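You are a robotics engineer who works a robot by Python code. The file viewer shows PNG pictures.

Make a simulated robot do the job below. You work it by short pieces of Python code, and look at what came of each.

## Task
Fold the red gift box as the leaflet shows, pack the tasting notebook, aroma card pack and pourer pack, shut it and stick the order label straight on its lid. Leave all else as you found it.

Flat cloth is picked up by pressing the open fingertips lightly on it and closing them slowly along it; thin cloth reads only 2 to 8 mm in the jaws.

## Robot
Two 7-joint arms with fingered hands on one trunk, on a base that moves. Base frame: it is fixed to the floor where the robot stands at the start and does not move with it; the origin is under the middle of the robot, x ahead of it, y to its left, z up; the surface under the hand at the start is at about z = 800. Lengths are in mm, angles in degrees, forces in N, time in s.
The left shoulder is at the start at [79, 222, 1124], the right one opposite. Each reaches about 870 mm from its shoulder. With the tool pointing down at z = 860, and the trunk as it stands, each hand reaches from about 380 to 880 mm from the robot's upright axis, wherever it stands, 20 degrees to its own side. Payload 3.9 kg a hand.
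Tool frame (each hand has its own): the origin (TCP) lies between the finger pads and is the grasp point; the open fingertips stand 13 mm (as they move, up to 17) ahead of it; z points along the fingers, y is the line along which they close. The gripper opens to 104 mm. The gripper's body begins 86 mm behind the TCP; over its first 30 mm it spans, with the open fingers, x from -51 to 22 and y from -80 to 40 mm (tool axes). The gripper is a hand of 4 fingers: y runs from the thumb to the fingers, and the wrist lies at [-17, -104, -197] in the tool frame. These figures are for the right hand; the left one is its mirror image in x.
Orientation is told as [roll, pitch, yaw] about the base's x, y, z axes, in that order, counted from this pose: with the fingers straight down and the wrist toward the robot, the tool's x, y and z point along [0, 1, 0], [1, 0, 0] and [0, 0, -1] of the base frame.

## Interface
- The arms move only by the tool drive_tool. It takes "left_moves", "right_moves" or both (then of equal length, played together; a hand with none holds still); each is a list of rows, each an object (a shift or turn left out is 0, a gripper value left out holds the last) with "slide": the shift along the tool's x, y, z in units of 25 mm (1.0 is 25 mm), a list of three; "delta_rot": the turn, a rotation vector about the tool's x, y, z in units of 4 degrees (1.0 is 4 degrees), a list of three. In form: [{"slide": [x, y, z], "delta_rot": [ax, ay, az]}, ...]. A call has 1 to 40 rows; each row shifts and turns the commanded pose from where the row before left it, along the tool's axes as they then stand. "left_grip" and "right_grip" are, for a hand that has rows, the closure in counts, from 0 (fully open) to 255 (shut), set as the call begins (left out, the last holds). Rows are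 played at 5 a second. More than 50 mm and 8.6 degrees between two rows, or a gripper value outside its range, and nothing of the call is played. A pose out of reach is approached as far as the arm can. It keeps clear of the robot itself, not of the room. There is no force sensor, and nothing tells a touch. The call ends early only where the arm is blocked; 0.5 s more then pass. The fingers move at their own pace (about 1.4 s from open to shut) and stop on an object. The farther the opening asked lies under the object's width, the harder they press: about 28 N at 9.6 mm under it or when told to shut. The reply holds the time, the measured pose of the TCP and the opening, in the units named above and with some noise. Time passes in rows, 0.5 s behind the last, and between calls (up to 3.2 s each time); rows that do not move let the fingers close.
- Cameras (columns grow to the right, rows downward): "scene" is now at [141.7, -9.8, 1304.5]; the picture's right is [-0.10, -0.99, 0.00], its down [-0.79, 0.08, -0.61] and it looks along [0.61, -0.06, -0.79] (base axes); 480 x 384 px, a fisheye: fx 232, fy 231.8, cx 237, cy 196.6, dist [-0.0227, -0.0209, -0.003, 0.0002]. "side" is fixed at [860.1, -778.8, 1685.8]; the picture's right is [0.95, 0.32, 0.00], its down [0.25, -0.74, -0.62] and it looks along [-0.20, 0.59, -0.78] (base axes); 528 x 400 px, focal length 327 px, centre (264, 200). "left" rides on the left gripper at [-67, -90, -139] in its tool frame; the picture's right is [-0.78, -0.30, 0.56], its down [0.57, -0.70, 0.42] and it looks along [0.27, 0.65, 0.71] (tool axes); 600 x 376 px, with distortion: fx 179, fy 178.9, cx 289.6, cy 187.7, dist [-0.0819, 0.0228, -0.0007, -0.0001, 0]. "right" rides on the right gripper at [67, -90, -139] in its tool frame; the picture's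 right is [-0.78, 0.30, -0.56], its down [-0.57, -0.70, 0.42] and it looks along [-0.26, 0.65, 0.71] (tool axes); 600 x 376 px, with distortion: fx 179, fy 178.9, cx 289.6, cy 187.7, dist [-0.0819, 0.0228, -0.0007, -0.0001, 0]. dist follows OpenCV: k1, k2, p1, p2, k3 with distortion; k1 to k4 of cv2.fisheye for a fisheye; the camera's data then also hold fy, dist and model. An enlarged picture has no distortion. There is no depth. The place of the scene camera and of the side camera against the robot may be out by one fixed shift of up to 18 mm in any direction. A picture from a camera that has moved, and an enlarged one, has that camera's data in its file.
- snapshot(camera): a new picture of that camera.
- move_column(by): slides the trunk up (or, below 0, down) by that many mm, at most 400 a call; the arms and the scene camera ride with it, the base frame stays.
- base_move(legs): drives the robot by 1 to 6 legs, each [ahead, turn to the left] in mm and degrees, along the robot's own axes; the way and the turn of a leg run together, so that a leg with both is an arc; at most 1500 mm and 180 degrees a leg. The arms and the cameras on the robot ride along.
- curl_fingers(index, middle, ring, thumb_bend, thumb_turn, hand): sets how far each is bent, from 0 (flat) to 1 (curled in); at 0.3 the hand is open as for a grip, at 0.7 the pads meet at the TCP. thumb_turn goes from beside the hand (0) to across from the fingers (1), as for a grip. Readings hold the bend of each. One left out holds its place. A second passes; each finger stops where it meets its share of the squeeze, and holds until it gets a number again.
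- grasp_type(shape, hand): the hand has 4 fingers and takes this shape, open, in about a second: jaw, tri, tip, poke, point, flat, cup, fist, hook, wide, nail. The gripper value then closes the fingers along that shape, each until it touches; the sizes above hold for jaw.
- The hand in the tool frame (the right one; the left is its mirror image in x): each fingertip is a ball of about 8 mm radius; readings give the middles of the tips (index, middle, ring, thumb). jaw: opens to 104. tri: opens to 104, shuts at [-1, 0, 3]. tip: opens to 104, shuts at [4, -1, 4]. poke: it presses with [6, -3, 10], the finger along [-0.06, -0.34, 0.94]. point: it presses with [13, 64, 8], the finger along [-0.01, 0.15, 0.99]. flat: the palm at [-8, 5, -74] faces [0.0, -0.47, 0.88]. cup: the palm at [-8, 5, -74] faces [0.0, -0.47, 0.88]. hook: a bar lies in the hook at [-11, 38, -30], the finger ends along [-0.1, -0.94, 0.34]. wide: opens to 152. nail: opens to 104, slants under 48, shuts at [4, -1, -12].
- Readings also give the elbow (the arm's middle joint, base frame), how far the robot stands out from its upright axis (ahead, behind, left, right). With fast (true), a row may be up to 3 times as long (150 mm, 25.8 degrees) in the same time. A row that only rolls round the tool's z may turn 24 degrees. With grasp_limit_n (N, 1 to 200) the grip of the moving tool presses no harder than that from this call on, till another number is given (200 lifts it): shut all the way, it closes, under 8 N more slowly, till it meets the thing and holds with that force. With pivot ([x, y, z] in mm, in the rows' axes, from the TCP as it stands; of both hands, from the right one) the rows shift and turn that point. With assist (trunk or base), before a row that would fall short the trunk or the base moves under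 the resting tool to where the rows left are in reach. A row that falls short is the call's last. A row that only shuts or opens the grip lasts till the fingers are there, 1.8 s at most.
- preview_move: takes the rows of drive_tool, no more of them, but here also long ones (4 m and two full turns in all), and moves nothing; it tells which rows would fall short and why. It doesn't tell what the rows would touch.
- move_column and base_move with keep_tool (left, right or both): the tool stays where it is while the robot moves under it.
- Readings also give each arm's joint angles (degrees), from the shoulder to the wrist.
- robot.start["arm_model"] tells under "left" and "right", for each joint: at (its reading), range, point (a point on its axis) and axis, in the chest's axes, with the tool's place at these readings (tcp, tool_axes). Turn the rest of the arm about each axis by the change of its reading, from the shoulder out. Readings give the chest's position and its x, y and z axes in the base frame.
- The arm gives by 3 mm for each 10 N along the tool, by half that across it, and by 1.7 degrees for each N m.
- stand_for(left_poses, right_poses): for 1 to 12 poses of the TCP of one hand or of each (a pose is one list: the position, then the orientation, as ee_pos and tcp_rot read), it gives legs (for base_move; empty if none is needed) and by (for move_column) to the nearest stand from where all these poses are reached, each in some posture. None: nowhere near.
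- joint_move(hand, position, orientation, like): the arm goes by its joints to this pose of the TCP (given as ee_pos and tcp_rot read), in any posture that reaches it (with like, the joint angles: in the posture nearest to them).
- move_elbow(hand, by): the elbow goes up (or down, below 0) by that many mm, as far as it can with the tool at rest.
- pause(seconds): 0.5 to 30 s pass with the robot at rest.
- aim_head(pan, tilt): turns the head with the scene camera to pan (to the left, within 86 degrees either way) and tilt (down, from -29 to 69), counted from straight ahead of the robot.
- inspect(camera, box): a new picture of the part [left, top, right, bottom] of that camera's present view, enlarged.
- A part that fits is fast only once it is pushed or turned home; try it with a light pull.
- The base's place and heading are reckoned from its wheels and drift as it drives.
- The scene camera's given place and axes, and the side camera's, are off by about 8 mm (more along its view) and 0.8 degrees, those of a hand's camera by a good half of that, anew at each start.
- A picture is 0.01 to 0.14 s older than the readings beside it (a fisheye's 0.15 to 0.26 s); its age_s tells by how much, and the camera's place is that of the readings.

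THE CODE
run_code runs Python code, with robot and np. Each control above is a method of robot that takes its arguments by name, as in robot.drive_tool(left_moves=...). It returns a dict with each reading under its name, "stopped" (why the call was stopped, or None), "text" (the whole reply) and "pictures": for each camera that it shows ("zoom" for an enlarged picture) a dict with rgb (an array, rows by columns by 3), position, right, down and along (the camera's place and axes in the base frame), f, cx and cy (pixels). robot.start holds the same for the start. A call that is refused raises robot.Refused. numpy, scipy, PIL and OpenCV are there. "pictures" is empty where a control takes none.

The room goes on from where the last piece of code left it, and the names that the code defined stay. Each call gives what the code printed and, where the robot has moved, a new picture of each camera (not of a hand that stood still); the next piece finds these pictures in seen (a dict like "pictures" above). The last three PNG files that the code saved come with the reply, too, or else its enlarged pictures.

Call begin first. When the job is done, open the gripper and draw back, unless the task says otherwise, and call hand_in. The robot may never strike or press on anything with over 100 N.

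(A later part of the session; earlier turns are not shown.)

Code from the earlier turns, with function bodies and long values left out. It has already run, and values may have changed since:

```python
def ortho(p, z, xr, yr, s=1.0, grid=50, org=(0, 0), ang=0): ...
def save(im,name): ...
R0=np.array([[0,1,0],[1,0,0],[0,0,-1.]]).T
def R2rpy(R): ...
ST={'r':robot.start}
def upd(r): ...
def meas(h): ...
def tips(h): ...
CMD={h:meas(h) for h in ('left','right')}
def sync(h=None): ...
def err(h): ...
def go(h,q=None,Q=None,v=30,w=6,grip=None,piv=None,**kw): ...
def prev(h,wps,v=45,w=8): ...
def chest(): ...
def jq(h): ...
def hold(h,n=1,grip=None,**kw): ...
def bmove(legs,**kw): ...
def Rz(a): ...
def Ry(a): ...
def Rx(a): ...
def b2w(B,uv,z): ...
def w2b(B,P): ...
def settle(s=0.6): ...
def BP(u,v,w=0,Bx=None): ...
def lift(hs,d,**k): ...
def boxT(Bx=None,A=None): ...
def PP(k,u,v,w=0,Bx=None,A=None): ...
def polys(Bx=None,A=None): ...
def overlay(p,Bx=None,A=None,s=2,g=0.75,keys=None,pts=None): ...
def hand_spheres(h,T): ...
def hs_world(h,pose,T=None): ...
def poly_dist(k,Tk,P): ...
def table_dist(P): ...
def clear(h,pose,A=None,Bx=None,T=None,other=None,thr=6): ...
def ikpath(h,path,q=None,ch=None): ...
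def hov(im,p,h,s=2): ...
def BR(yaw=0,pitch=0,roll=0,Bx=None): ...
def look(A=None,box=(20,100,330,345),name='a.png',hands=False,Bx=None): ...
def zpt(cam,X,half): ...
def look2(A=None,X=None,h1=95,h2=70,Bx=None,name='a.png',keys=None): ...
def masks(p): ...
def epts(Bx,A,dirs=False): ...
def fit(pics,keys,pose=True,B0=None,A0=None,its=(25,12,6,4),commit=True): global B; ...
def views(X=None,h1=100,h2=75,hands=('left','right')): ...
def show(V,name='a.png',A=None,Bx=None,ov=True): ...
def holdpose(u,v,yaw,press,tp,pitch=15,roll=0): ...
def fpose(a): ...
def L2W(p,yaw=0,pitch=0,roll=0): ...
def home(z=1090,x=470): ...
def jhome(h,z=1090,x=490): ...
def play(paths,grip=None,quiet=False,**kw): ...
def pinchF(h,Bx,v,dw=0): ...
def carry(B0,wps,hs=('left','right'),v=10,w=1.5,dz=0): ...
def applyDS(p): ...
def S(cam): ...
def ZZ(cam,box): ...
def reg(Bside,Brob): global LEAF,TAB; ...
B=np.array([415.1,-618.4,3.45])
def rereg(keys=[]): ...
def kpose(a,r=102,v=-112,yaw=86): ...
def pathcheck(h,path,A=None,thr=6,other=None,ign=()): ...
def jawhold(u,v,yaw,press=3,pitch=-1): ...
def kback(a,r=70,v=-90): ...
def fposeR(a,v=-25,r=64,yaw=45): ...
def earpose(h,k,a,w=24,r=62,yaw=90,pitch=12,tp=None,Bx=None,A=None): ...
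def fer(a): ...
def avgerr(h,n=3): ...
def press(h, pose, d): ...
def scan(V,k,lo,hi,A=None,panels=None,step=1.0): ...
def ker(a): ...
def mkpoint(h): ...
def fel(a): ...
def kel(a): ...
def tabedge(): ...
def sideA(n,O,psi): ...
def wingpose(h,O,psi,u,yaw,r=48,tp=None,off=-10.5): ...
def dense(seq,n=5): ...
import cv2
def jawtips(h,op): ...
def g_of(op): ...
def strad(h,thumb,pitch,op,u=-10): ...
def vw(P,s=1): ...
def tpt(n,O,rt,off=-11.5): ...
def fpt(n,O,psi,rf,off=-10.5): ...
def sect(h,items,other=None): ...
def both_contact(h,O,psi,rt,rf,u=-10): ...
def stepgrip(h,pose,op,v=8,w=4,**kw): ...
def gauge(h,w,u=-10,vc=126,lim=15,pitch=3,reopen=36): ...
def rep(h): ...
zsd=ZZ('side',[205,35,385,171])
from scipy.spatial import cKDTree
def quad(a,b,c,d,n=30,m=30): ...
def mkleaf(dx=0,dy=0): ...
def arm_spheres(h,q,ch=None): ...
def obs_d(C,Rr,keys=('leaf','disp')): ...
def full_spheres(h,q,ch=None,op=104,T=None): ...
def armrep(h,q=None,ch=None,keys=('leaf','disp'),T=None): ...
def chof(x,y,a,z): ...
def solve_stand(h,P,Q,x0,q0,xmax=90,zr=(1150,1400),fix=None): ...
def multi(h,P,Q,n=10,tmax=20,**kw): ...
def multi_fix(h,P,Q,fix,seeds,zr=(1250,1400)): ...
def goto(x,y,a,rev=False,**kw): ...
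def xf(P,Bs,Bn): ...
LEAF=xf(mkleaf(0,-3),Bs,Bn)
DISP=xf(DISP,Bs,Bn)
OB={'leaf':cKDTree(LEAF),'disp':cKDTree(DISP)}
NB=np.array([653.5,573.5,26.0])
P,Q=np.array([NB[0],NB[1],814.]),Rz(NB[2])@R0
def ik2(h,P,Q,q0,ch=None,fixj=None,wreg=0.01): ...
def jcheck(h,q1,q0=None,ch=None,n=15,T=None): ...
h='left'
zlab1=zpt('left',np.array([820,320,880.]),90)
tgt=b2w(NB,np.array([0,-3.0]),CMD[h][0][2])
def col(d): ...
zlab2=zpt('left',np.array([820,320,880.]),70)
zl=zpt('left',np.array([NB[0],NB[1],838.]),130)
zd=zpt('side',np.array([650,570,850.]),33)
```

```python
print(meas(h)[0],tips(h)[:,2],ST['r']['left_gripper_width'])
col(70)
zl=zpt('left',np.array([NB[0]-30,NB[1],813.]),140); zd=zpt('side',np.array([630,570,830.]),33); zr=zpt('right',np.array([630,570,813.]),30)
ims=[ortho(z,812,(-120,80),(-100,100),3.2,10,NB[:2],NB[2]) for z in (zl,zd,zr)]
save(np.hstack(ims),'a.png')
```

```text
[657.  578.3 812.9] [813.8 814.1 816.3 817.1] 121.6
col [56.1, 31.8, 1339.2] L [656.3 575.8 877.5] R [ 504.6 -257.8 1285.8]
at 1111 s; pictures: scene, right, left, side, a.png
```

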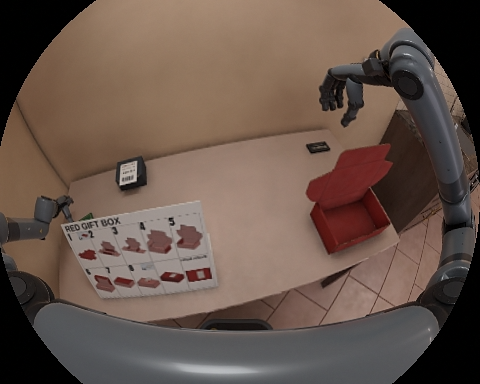

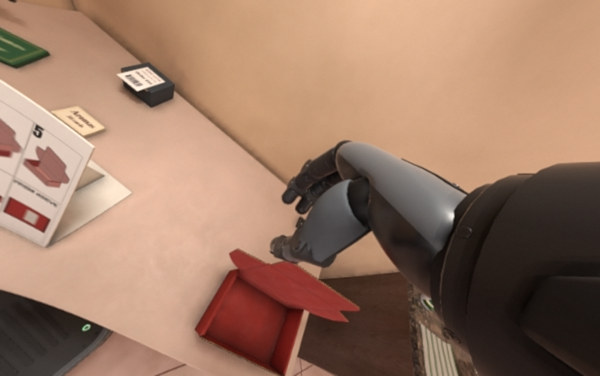

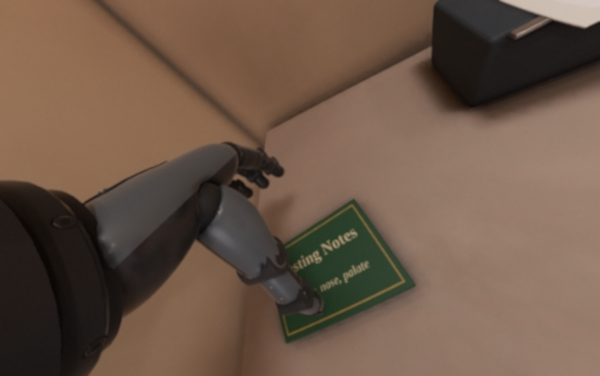

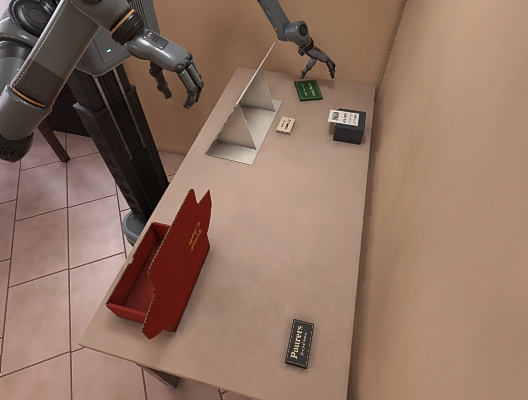

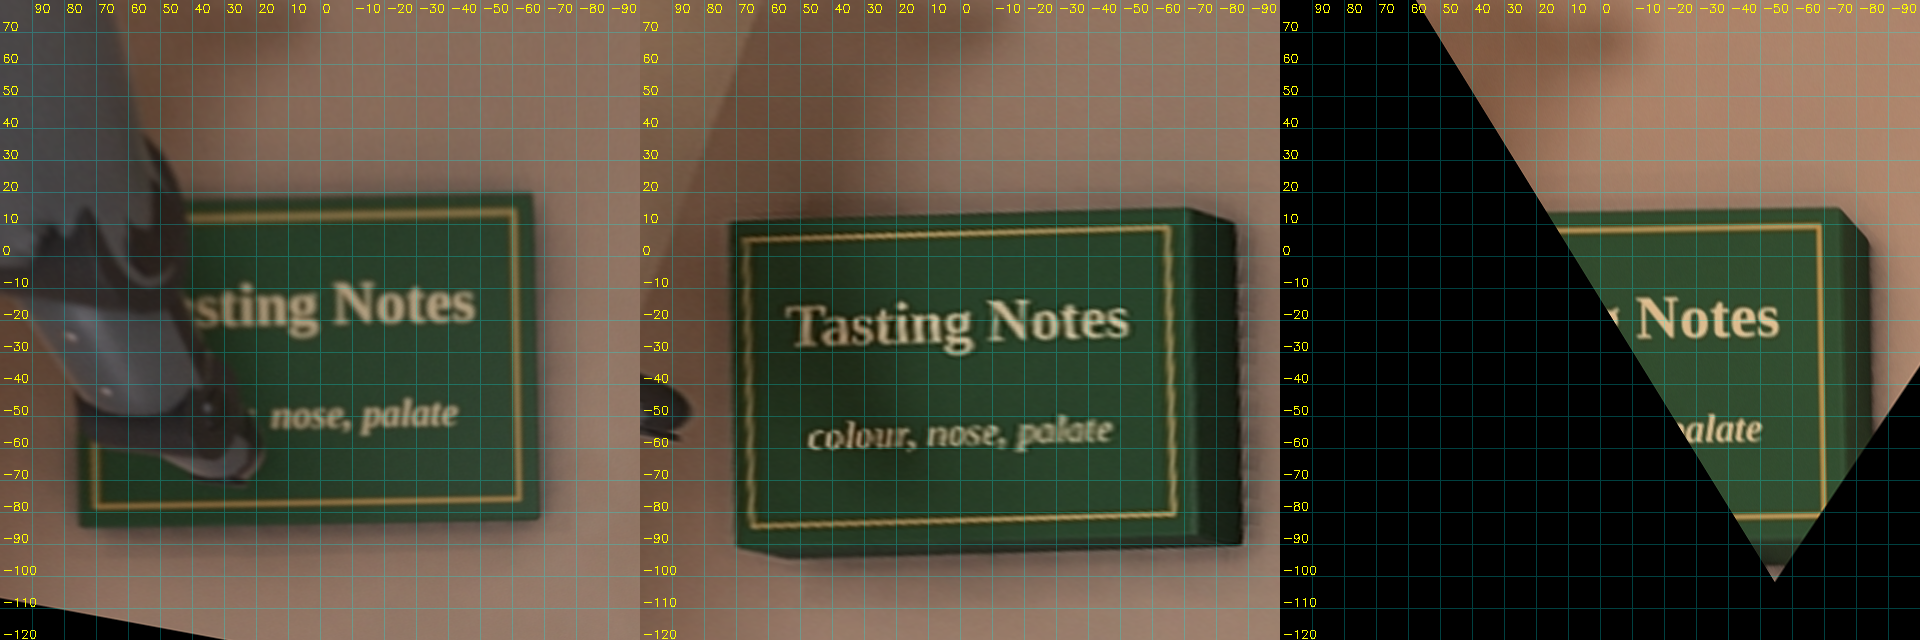

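```python
NB[:2]=b2w(NB,np.array([-33.5,2.5]),0)[:2]; NB[2]+=1.2; print(NB)
Q2=Rz(NB[2])@Ry(-2)@Rx(-1.5)@R0
print((np.array([[-12.1,56.8,3.9],[11.2,55.4,4.3],[33.3,56.3,0.2],[-0.2,-61.0,0.3]])@Q2.T)[:,2])
c,C=chest(); cz=c[2]
Pg=b2w(NB,np.array([2,-3.0]),809.5)
for j5 in (-15,0,15):
    q1,e=ik2(h,Pg+[0,0,68],Q2,jq(h),fixj=(4,j5)); print(q1.round(0),e,armrep(h,q1),armrep(h,q1,(c-[0,0,68],C)))
go(h,Pg+[0,0,68],Q2,v=8,w=1.5,grip=45); print(jq(h),armrep(h),armrep(h,jq(h),(c-[0,0,68],C)))
```

```text
[624.1 565.3  27.2]
[-1.6 -2.7  0.9 -2.4]
[  38.   90. -101.   76.  -15.  -11.  150.] 0.0012775355082900318 {'leaf': ('wr', 32), 'disp': ('index3', 196), 'lwall': ('wr', 84), 'bwall': ('index3', 236)} {'leaf': ('wr', 46), 'disp': ('index1', 196), 'lwall': ('wr', 84), 'bwall': ('index3', 236)}
[ 24.  90. -82.  79.  -0. -14. 129.] 0.006006675284519489 {'leaf': ('wr', 36), 'disp': ('index3', 196), 'lwall': ('ring2', 90), 'bwall': ('index3', 236)} {'leaf': ('wr', 49), 'disp': ('index1', 196), 'lwall': ('ring2', 90), 'bwall': ('index3', 236)}
[  6.  86. -58.  81.  15. -18. 105.] 0.012901224806619784 {'leaf': ('wr', 25), 'disp': ('index3', 196), 'lwall': ('ring2', 90), 'bwall': ('index3', 236)} {'leaf': ('wr', 30), 'disp': ('index1', 196), 'lwall': ('ring2', 90), 'bwall': ('index3', 236)}
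left pos [626.  564.2 880. ] rpy [-1.5 -2.2 27. ] err [-1.3  0.7  2.5] rot err [ 0.1 -0.2 -0.2]
[ 32.6  90.8 -93.9  77.8  -9.2 -11.8 141.7] {'leaf': ('wr', 34), 'disp': ('index3', 196), 'lwall': ('ring2', 85), 'bwall': ('index3', 226)} {'leaf': ('wr', 47), 'disp': ('index1', 197), 'lwall': ('ring2', 89), 'bwall': ('index3', 236)}
at 1112 s; pictures: scene, left, side
```

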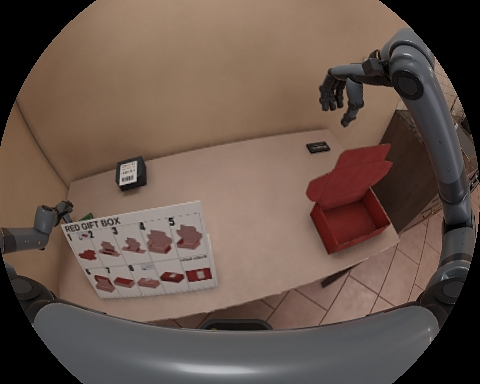

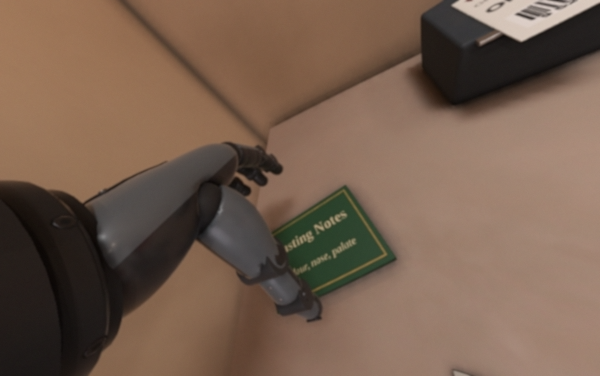

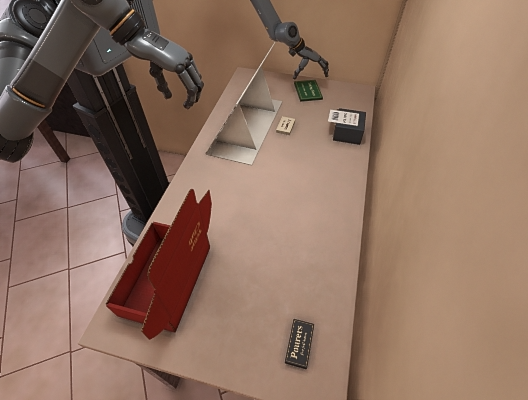

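```python
col(-56)
go(h,Pg+[0,0,8],Q2,v=3,grip=58); e0=avgerr(h); print(e0,jq(h),armrep(h),tips(h)[:,2],w2b(NB,tips(h)))
go(h,Pg-e0-[0,0,1.5],Q2,v=2); settle(.5); print(avgerr(h)-e0,tips(h)[:,2],w2b(NB,tips(h)))
hold(h,4,grip=255,grasp_limit_n=14); settle(1.0)
print(ST['r']['left_gripper_width'],ST['r']['left_fingertips'],tips(h)[:,2],avgerr(h)-e0)
zl=zpt('left',np.array([NB[0],NB[1],812.]),130); zd=zpt('side',np.array([NB[0],NB[1],830.]),28)
save(np.hstack([cv2.resize(zl['rgb'],(900,564)),cv2.resize(zd['rgb'],(745,564))]),'a.png')
```

```text
col [56.2, 31.6, 1287.6] L [625.7 564.2 824.1] R [ 504.2 -258.2 1230.2]
left pos [629.7 562.9 818. ] rpy [-1.4 -2.1 27.5] err [ 2.4 -0.6  0.5] rot err [ 0.1 -0.   0.3]
[ 2.3 -0.7  0.6] [ 32.2  88.7 -93.8  75.8  -9.3 -12.  142.4] {'leaf': ('wr', 45), 'disp': ('index3', 193), 'lwall': ('ring2', 89), 'bwall': ('index3', 227)} [821.2 820.2 824.1 817.4] [[ 68.7 -17.5]
 [ 70.4   7. ]
 [ 69.1  30.6]
 [-63.7  -5.2]]
left pos [627.2 566.3 807.8] rpy [-1.4 -2.1 27.5] err [2.2 2.  0.4] rot err [ 0.1 -0.   0.3]
[-0.4  2.9 -0.3] [810.9 809.9 813.8 807.2] [[ 68.  -12.9]
 [ 69.7  11.6]
 [ 68.4  35.1]
 [-63.9  -0.6]]
101.4 [[-12.4, 57.3, 2.4], [11.4, 57.2, 4.1], [35.3, 57.0, 1.0], [-0.4, -62.4, 0.2]] [810.1 807.8 810.3 807.2] [-0.7  0.6  2.2]
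at 1124 s; pictures: scene, right, left, side, a.png
```

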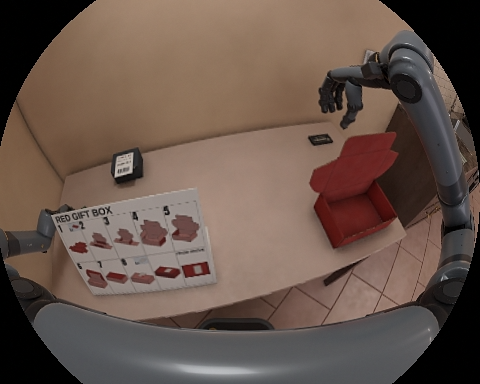

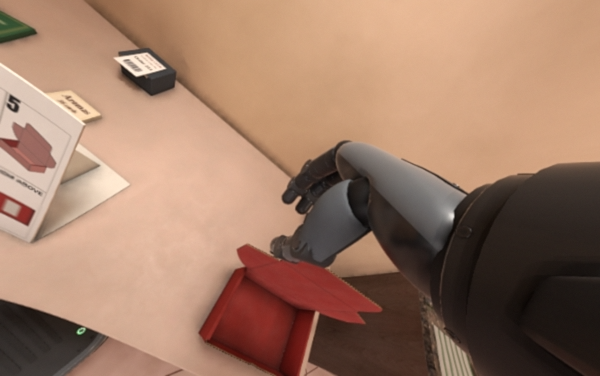

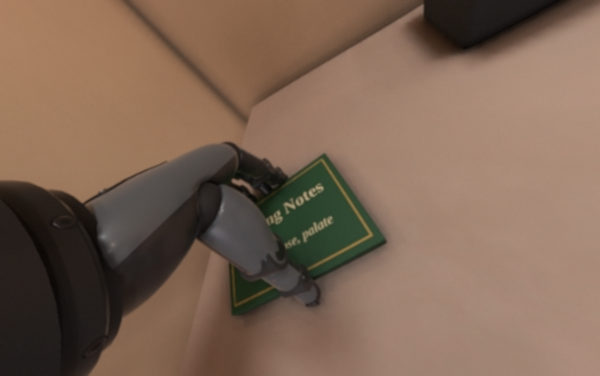

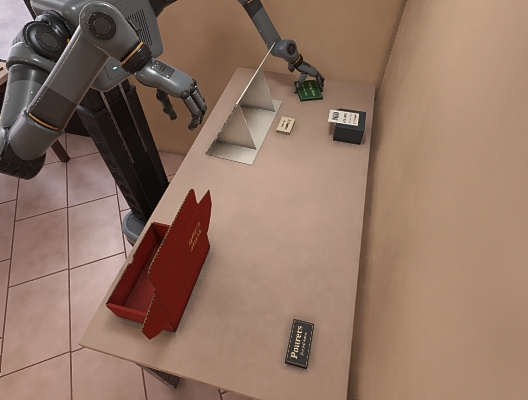

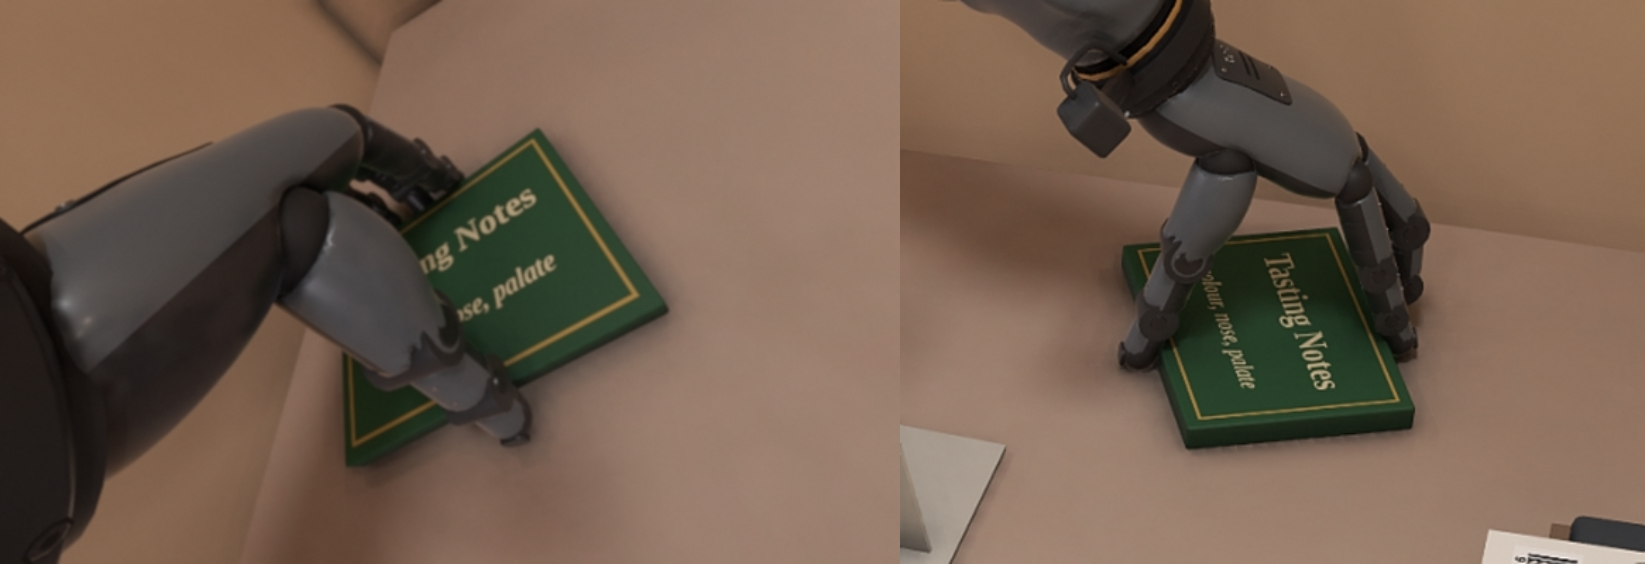

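```python
lift([h],14,v=3)
ims=[]
for i in range(3):
    settle(0.5 if i==0 else 8); print(ST['r']['t'],ST['r']['left_gripper_width'],ST['r']['left_fingertips'],meas(h)[0])
    ims.append(ZZ('left',[220,130,420,330])['rgb']); 
zd=zpt('side',np.array([NB[0],NB[1],830.]),28)
save(np.hstack([cv2.resize(i,(500,500)) for i in ims]+[cv2.resize(zd['rgb'],(660,500))[:,80:-80]]),'a.png')
```

```text
1125.9 101.6 [[-12.1, 55.9, 3.1], [10.6, 56.2, 4.2], [34.2, 55.5, 1.2], [0.1, -61.8, 0.6]] [627.6 564.2 821.7]
1133.9 102.3 [[-12.0, 57.4, 2.2], [10.6, 56.2, 4.2], [35.2, 57.0, 1.9], [0.1, -61.2, 1.2]] [627.6 564.2 821.6]
1141.9 100.5 [[-12.0, 57.4, 2.2], [11.2, 57.2, 4.1], [34.7, 57.1, 0.5], [0.1, -61.2, 1.2]] [627.5 564.2 821.6]
at 1142 s; pictures: scene, left, side, a.png
```

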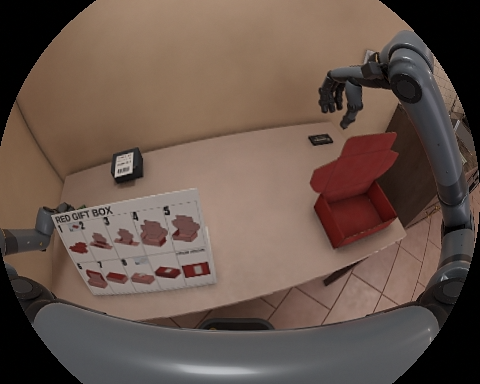

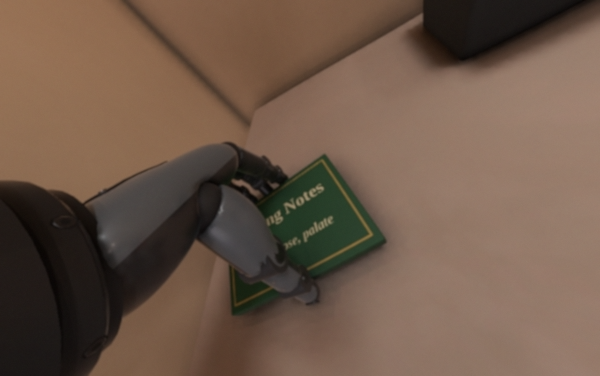

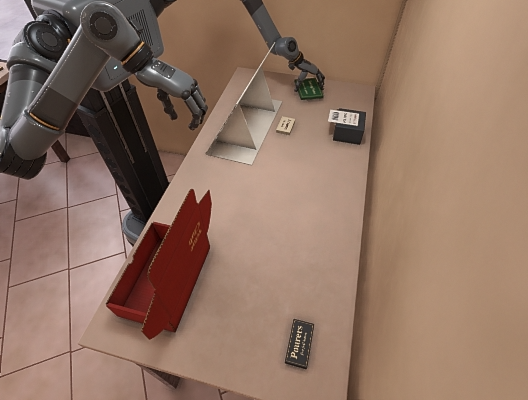

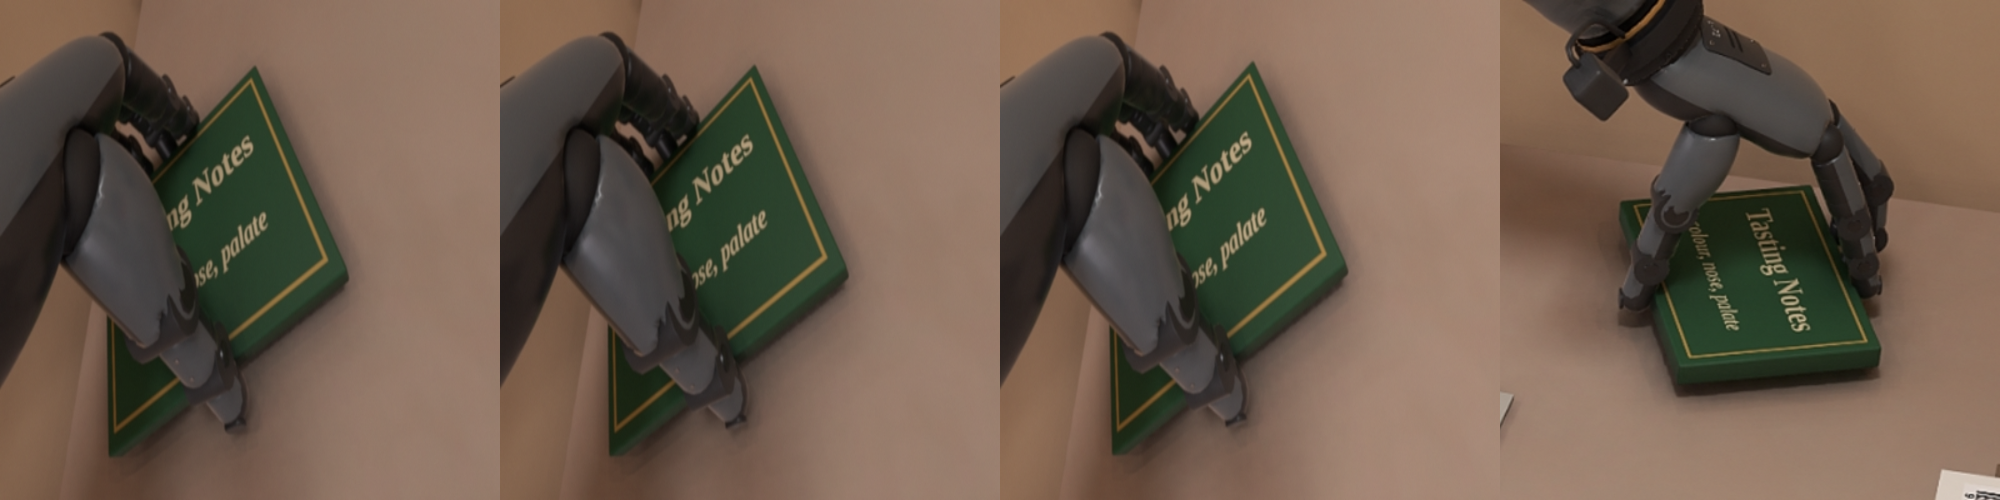

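```python
def chk(h='left'): print(ST['r'][h+'_gripper_width'],jq(h).round(0),armrep(h))
col(60); chk(); col(130); chk()
z=CMD[h][0][2]
def Qn(yaw): return Rz(yaw)@Ry(-2)@Rx(-1.5)@R0
wp=[(np.array([655,520,z+30]),Qn(25)),(np.array([665,400,z+40]),Qn(15))]
prev(h,wp+[(np.array([665,200,z+40]),Qn(0)),(np.array([620,-60,z+30]),Qn(-30))])
for w_ in wp: go(h,*w_,v=15,w=2.5,quiet=True); chk()
```

```text
col [56.1, 30.9, 1344.9] L [627.6 564.2 881.4] R [ 504.2 -255.7 1290.4]
95.0 [ 32.  90. -94.  77.  -9. -12. 142.] {'leaf': ('wr', 33), 'disp': ('index3', 195), 'lwall': ('ring2', 92), 'bwall': ('index3', 236)}
col [56.0, 31.3, 1472.3] L [ 627.5  565.1 1011.7] R [ 504.5 -256.5 1420. ]
100.7 [ 32.  90. -94.  78.  -8. -12. 141.] {'leaf': ('cam', 91), 'disp': ('index3', 232), 'lwall': ('ring2', 90), 'bwall': ('index3', 237)}
every row is in reach
left fingertips at the last pose, as now bent (base frame): [[662.0, -100.0, 1044.0], [673.0, -81.0, 1042.0], [685.0, -60.0, 1044.0], [566.0, -31.0, 1041.0]]
100.4 [  46.   92. -104.   86.    6.  -17.  128.] {'leaf': ('wr', 94), 'disp': ('index3', 208), 'lwall': ('fore', 128), 'bwall': ('index3', 213)}
100.3 [  55.   90. -107.   99.    8.  -26.  120.] {'leaf': ('wr', 85), 'disp': ('index3', 170), 'lwall': ('fore', 141), 'bwall': ('index2', 210)}
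at 1150 s; pictures: scene, right, left, side
```

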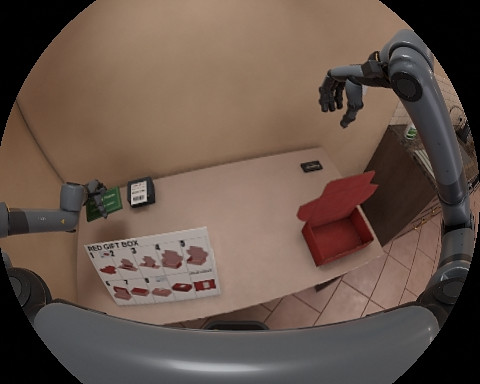

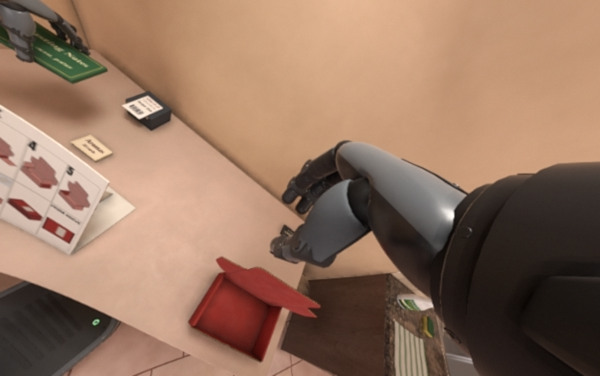

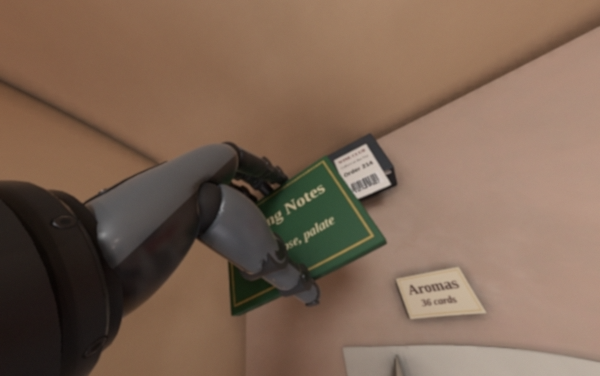

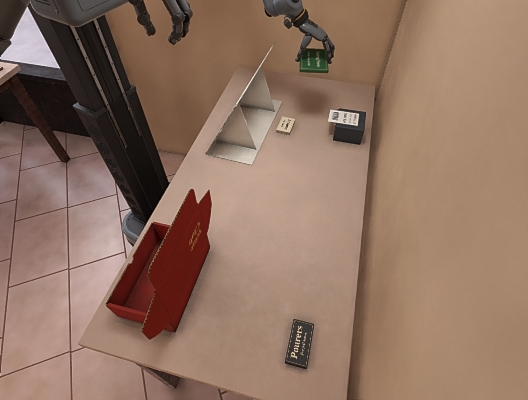

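```python
z2=ZZ('side',[205,35,385,171])
a=cv2.resize(zsd['rgb'],None,fx=1.6,fy=1.6); b=cv2.resize(z2['rgb'],None,fx=1.6,fy=1.6)
d=np.clip(128+3*(a.astype(int)-b.astype(int)),0,255).astype(np.uint8)
save(np.vstack([np.hstack([a,b]),np.hstack([d,d*0])]),'a.png')
```

```text
at 1150 s; pictures: a.png
```

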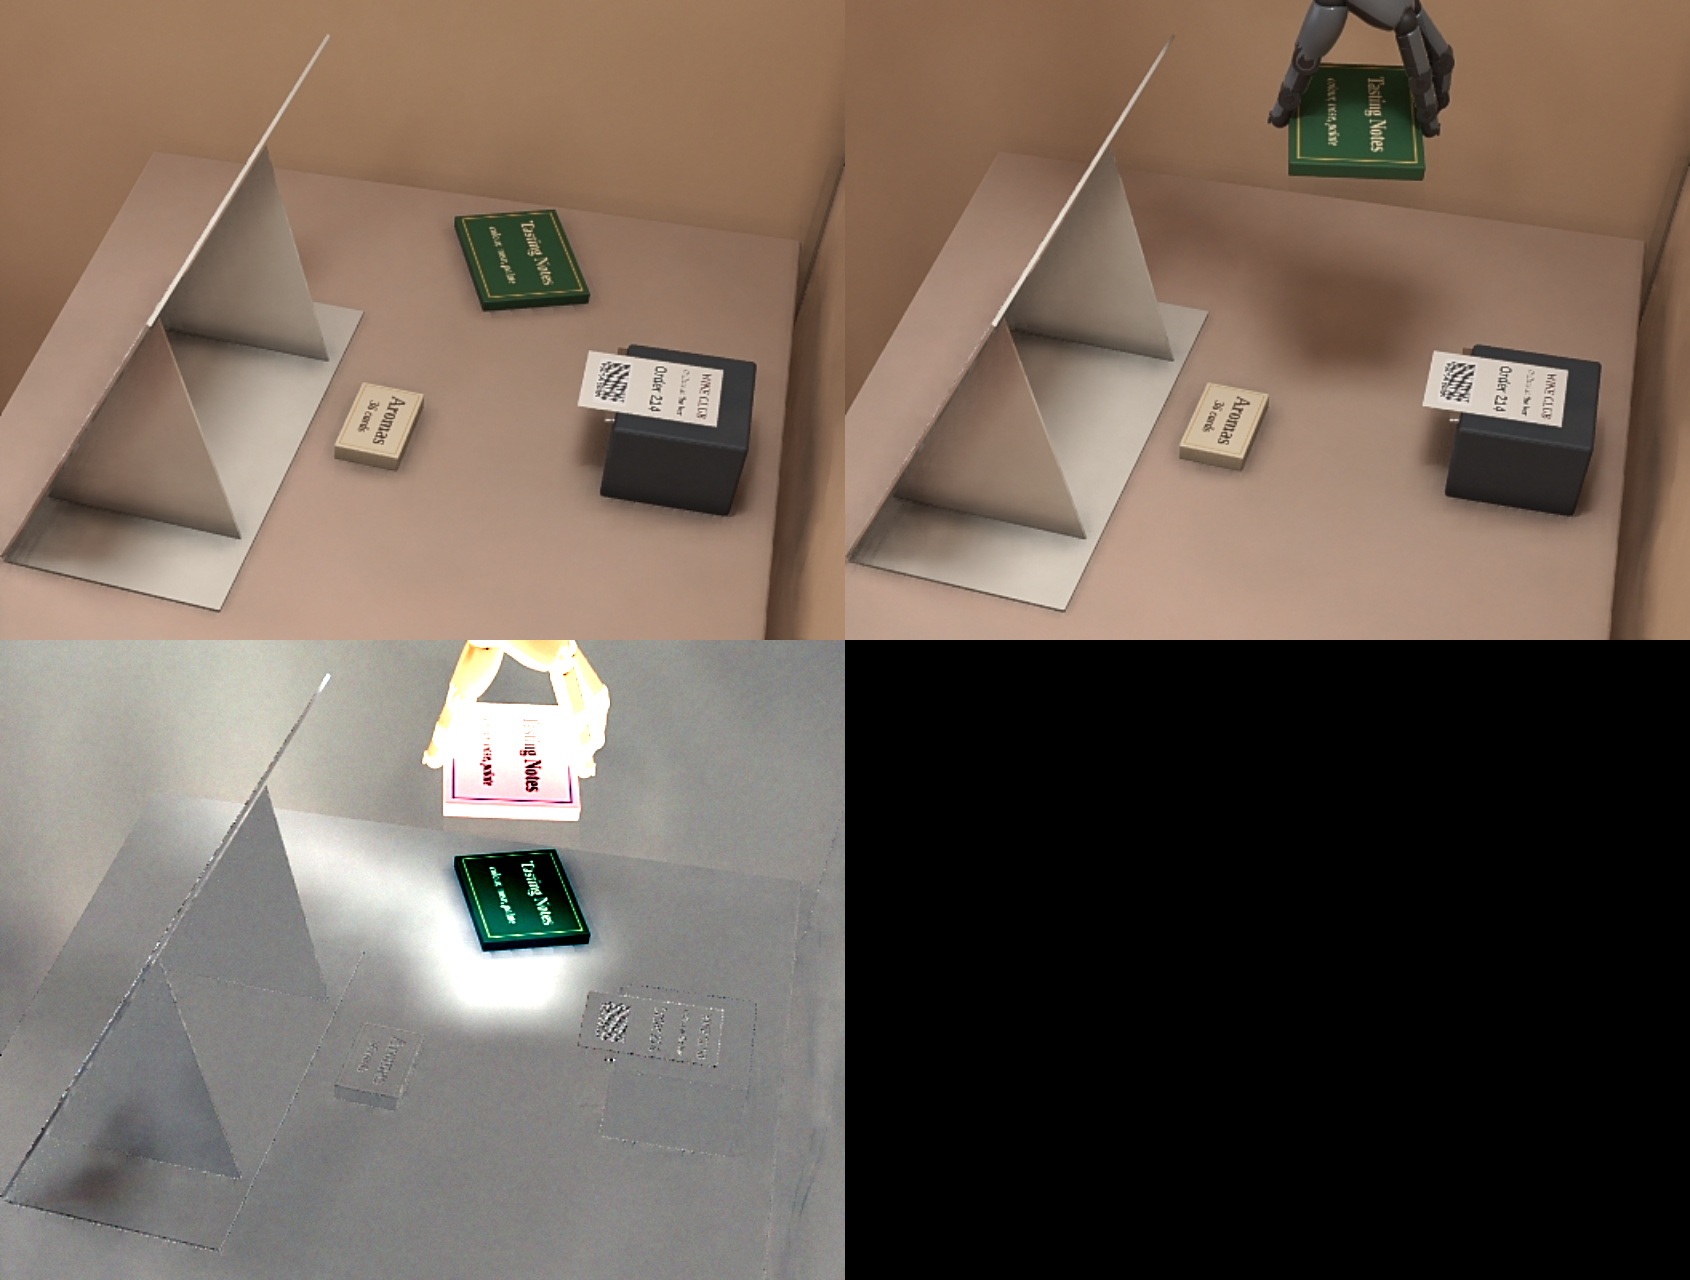

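```python
for w_ in [(np.array([665,300,z+45]),Qn(8)),(np.array([665,200,z+45]),Qn(0)),(np.array([650,70,z+45]),Qn(-15)),(np.array([620,-50,z+45]),Qn(-30)),(np.array([560,-110,z+35]),Qn(-45))]:
    go(h,*w_,v=15,w=2.5,quiet=True); chk()
```

```text
99.8 [  58.   83. -106.  105.   10.  -35.  115.] {'leaf': ('wr', 89), 'disp': ('middle3', 175), 'lwall': ('elb', 162), 'bwall': ('middle2', 214)}
100.5 [  60.   73. -105.  106.   11.  -40.  111.] {'leaf': ('wr', 87), 'disp': ('ring3', 181), 'lwall': ('elb', 194), 'bwall': ('middle2', 216)}
100.3 [  65.   61. -105.  105.   15.  -42.  103.] {'leaf': ('thumb2', 80), 'disp': ('ring3', 256), 'lwall': ('elb', 247), 'bwall': ('ring2', 233)}
100.7 [  70.   46. -106.  101.   19.  -41.   96.] {'leaf': ('thumb2', 70), 'disp': ('ring3', 373), 'lwall': ('elb', 319), 'bwall': ('ring2', 272)}
100.7 [  72.   39. -108.  101.   16.  -36.   91.] {'leaf': ('wr', 88), 'disp': ('ring3', 455), 'lwall': ('elb', 350), 'bwall': ('ring2', 337)}
at 1160 s; pictures: scene, left, side
```

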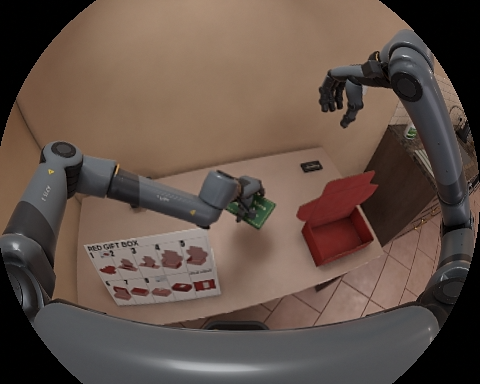

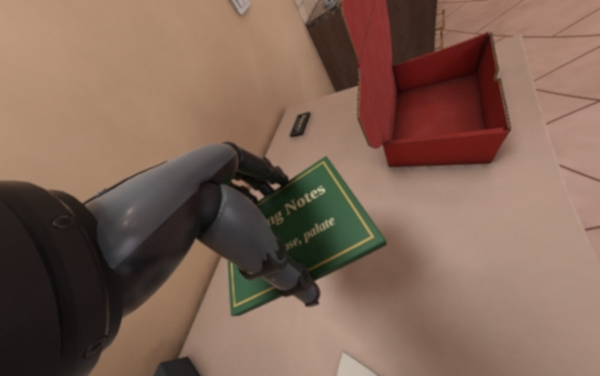

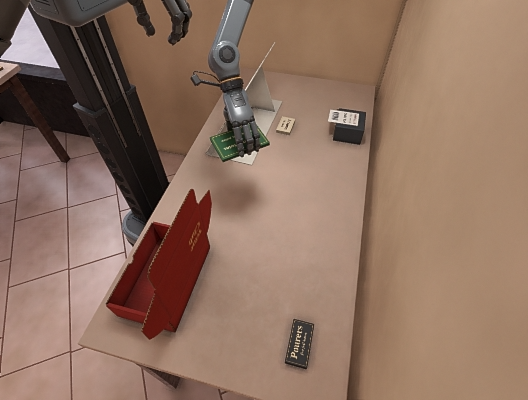

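```python
go(h,np.array([520,-120,z+35]),Qn(-55),v=12,w=2.5,quiet=True); chk()
bmove([[0,-42]],keep_tool='left'); settle(.5); sync(); chk(); print(meas(h)[0],R2rpy(meas(h)[1]),meas('right')[0])
V=views(BP(0,0,100),130,75)
Bs_,_=fit([V[0]],[],commit=False); fit(V[1:2],[],commit=True); show(V)
```

```text
98.7 [  72.   40. -110.  104.   13.  -33.   87.] {'leaf': ('thumb2', 89), 'disp': ('thumb2', 478), 'lwall': ('elb', 347), 'bwall': ('ring2', 382)}
[55.1, 33.0, -52.9] [564.0, 236.0, 580.0, 531.0]
96.4 [  43.   93. -105.  127.  -22.  -37.  119.] {'leaf': ('wr', 86), 'disp': ('wr', 449), 'lwall': ('elb', 414), 'bwall': ('fore', 328)}
[ 520.9 -117.5 1052.2] [ -1.8  -2.4 -55.3] [ 197.1 -482.8 1419.5]
B [476.0, -468.1, 5.1] {} n [279] med 0.50
B [473.4, -476.9, 4.6] {} n [304] med 0.52
at 1169 s; pictures: scene, right, left, side, a.png
```

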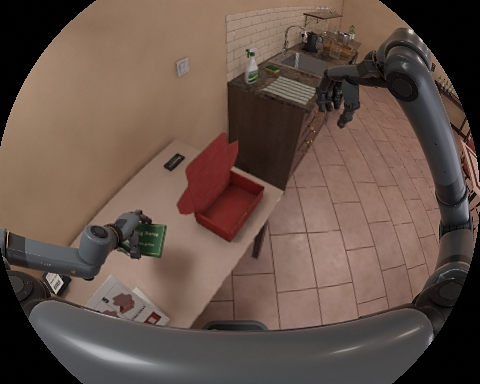

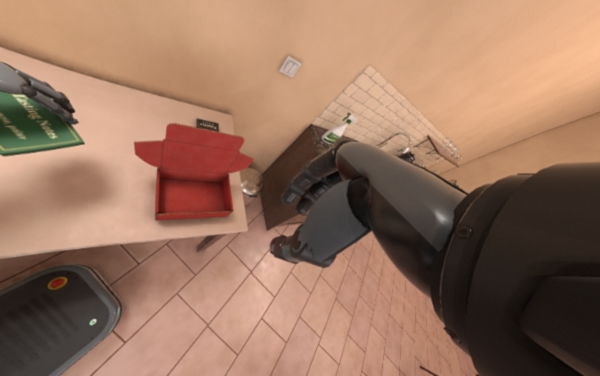

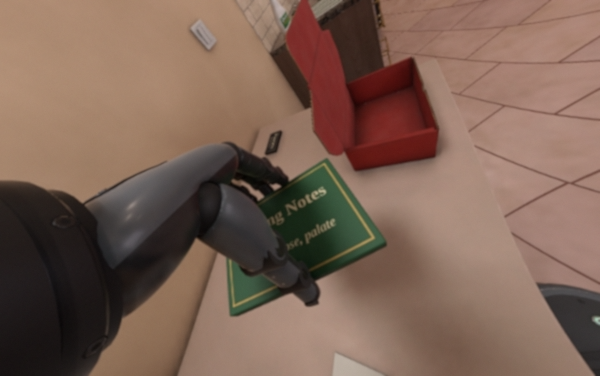

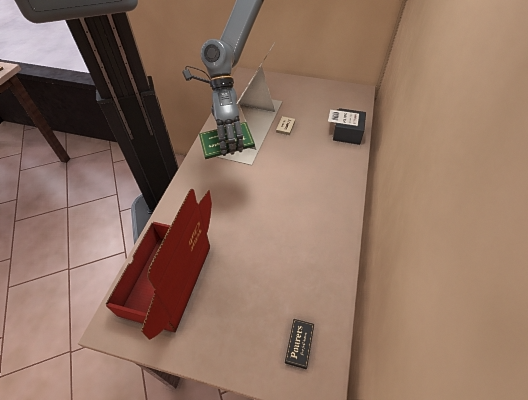

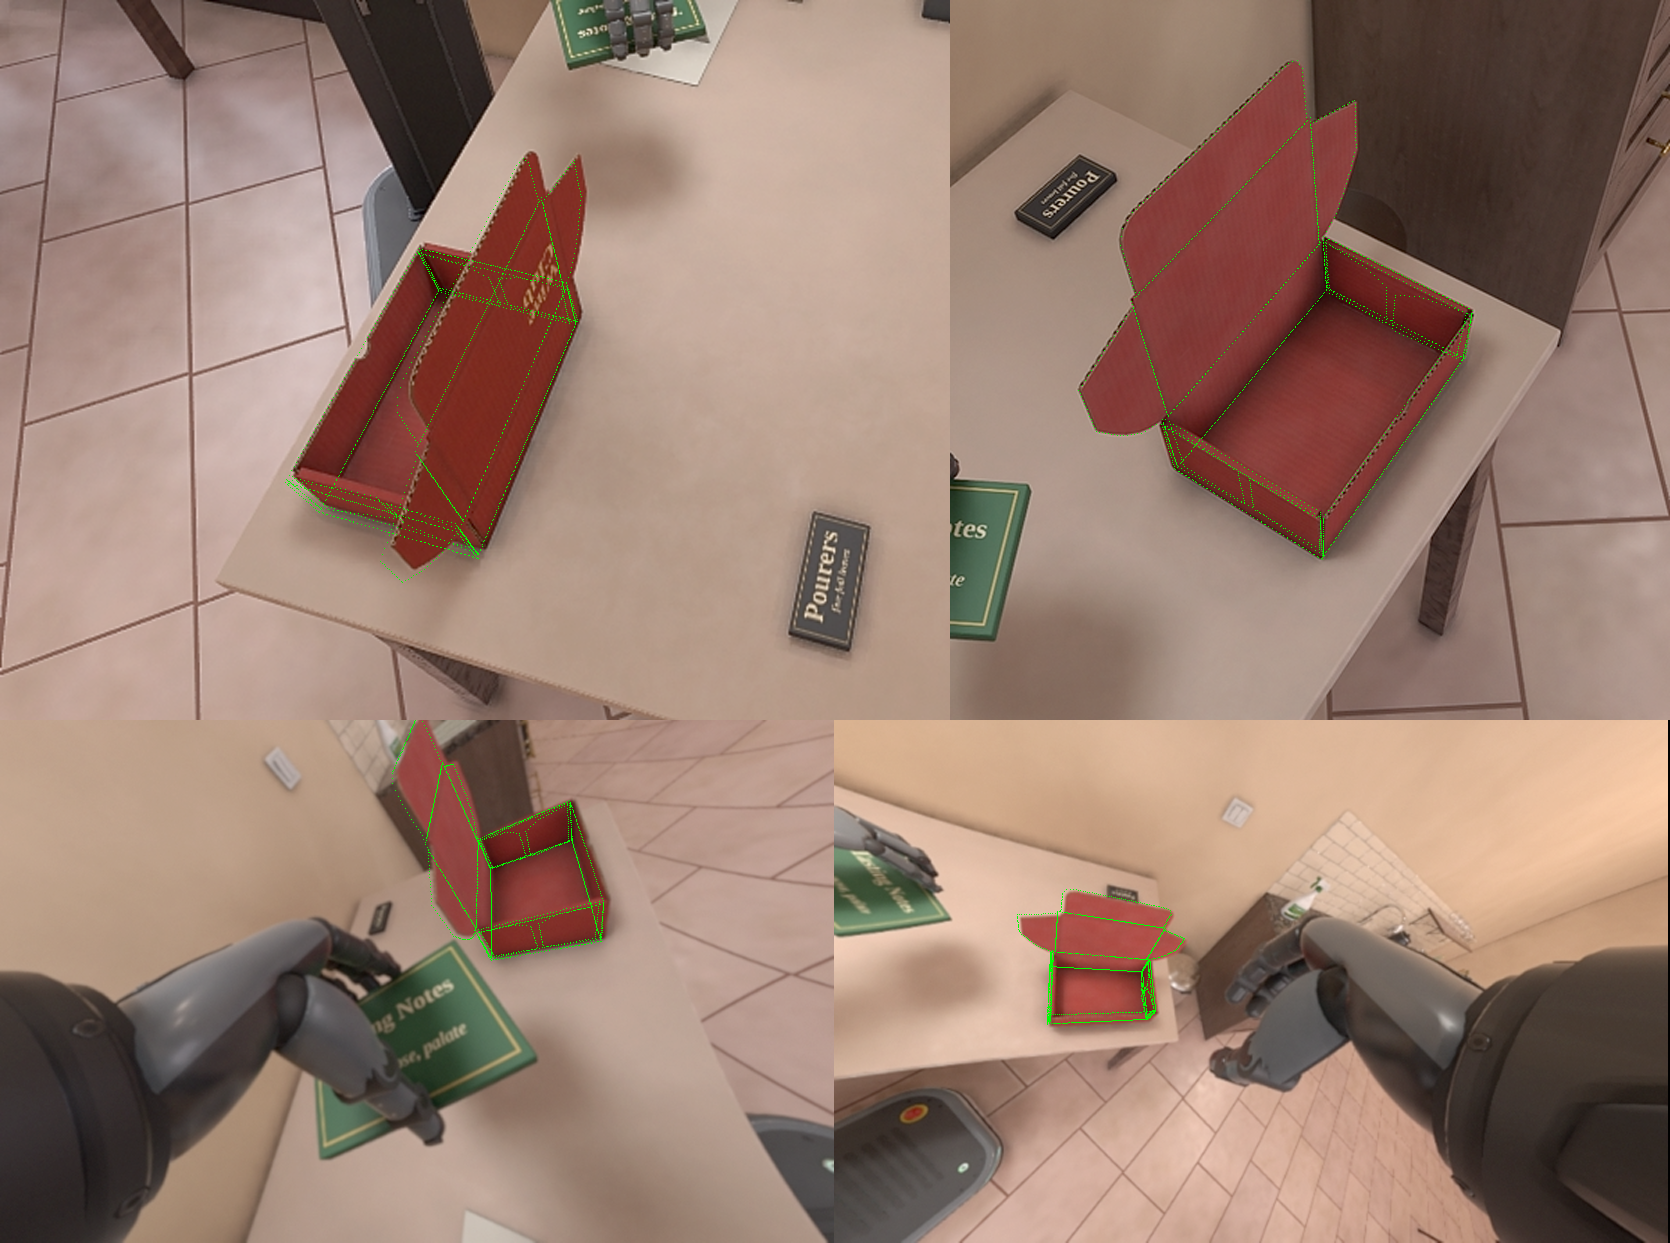

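```python
def reg2(Bs,Bn):
    global DISP,OB
    reg(Bs,Bn); DISP=xf(DISP,Bs,Bn); OB={'leaf':cKDTree(LEAF),'disp':cKDTree(DISP)}
reg2(Bs_,B.copy())
yb=B[2]-90
wp=[(BP(-25,270,240),Qn(-75)),(BP(-20,150,160),Qn(yb)),(BP(-10,35,120),Qn(yb))]
prev(h,wp+[(BP(3,35,10),Qn(yb))])
go(h,*wp[0],v=12,w=2.5,quiet=True); chk()
go(h,*wp[1],v=12,w=2.5,quiet=True); chk()
go(h,*wp[2],v=10,w=2.5,quiet=True); chk(); settle(.5)
p,R=meas(h)
zl=zpt('left',p,140); zs=zpt('scene',p,40); zd=zpt('side',p,50); zr=zpt('right',p,40)
ims=[ortho(z,p[2]+1,(-110,110),(-60,130),3.5,10,B[:2],B[2]) for z in (zl,zs,zr)]
save(np.hstack(ims),'a.png'); print(w2b(B,p),p[2]-801.5)
```

```text
left hand would fall short: row 12, 13 (row 12: the arm is stretched; short by 9.0 mm and 0.0 degrees; the last pose is in reach with the trunk moved by -150.0 mm; with assist the robot looks for a place from which the rows are in reach)
left fingertips at the last pose, as now bent (base frame): [[465.0, -499.0, 809.0], [488.0, -497.0, 809.0], [511.0, -495.0, 811.0], [468.0, -382.0, 808.0]]
98.5 [  53.   75. -108.  126.  -12.  -40.  101.] {'leaf': ('wr', 111), 'disp': ('fore', 512), 'lwall': ('elb', 495), 'bwall': ('fore', 315)}
101.0 [  55.   51. -106.   93.   -4.  -23.   95.] {'leaf': ('fore', 134), 'disp': ('elb', 511), 'lwall': ('sh', 539), 'bwall': ('fore', 338)}
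100.4 [  59.   27. -110.   57.   10.   -9.   91.] {'leaf': ('fore', 191), 'disp': ('elb', 553), 'lwall': ('sh', 540), 'bwall': ('fore', 406)}
[-10.8  34.7] 119.10000000000002
at 1179 s; pictures: scene, left, side, a.png
```

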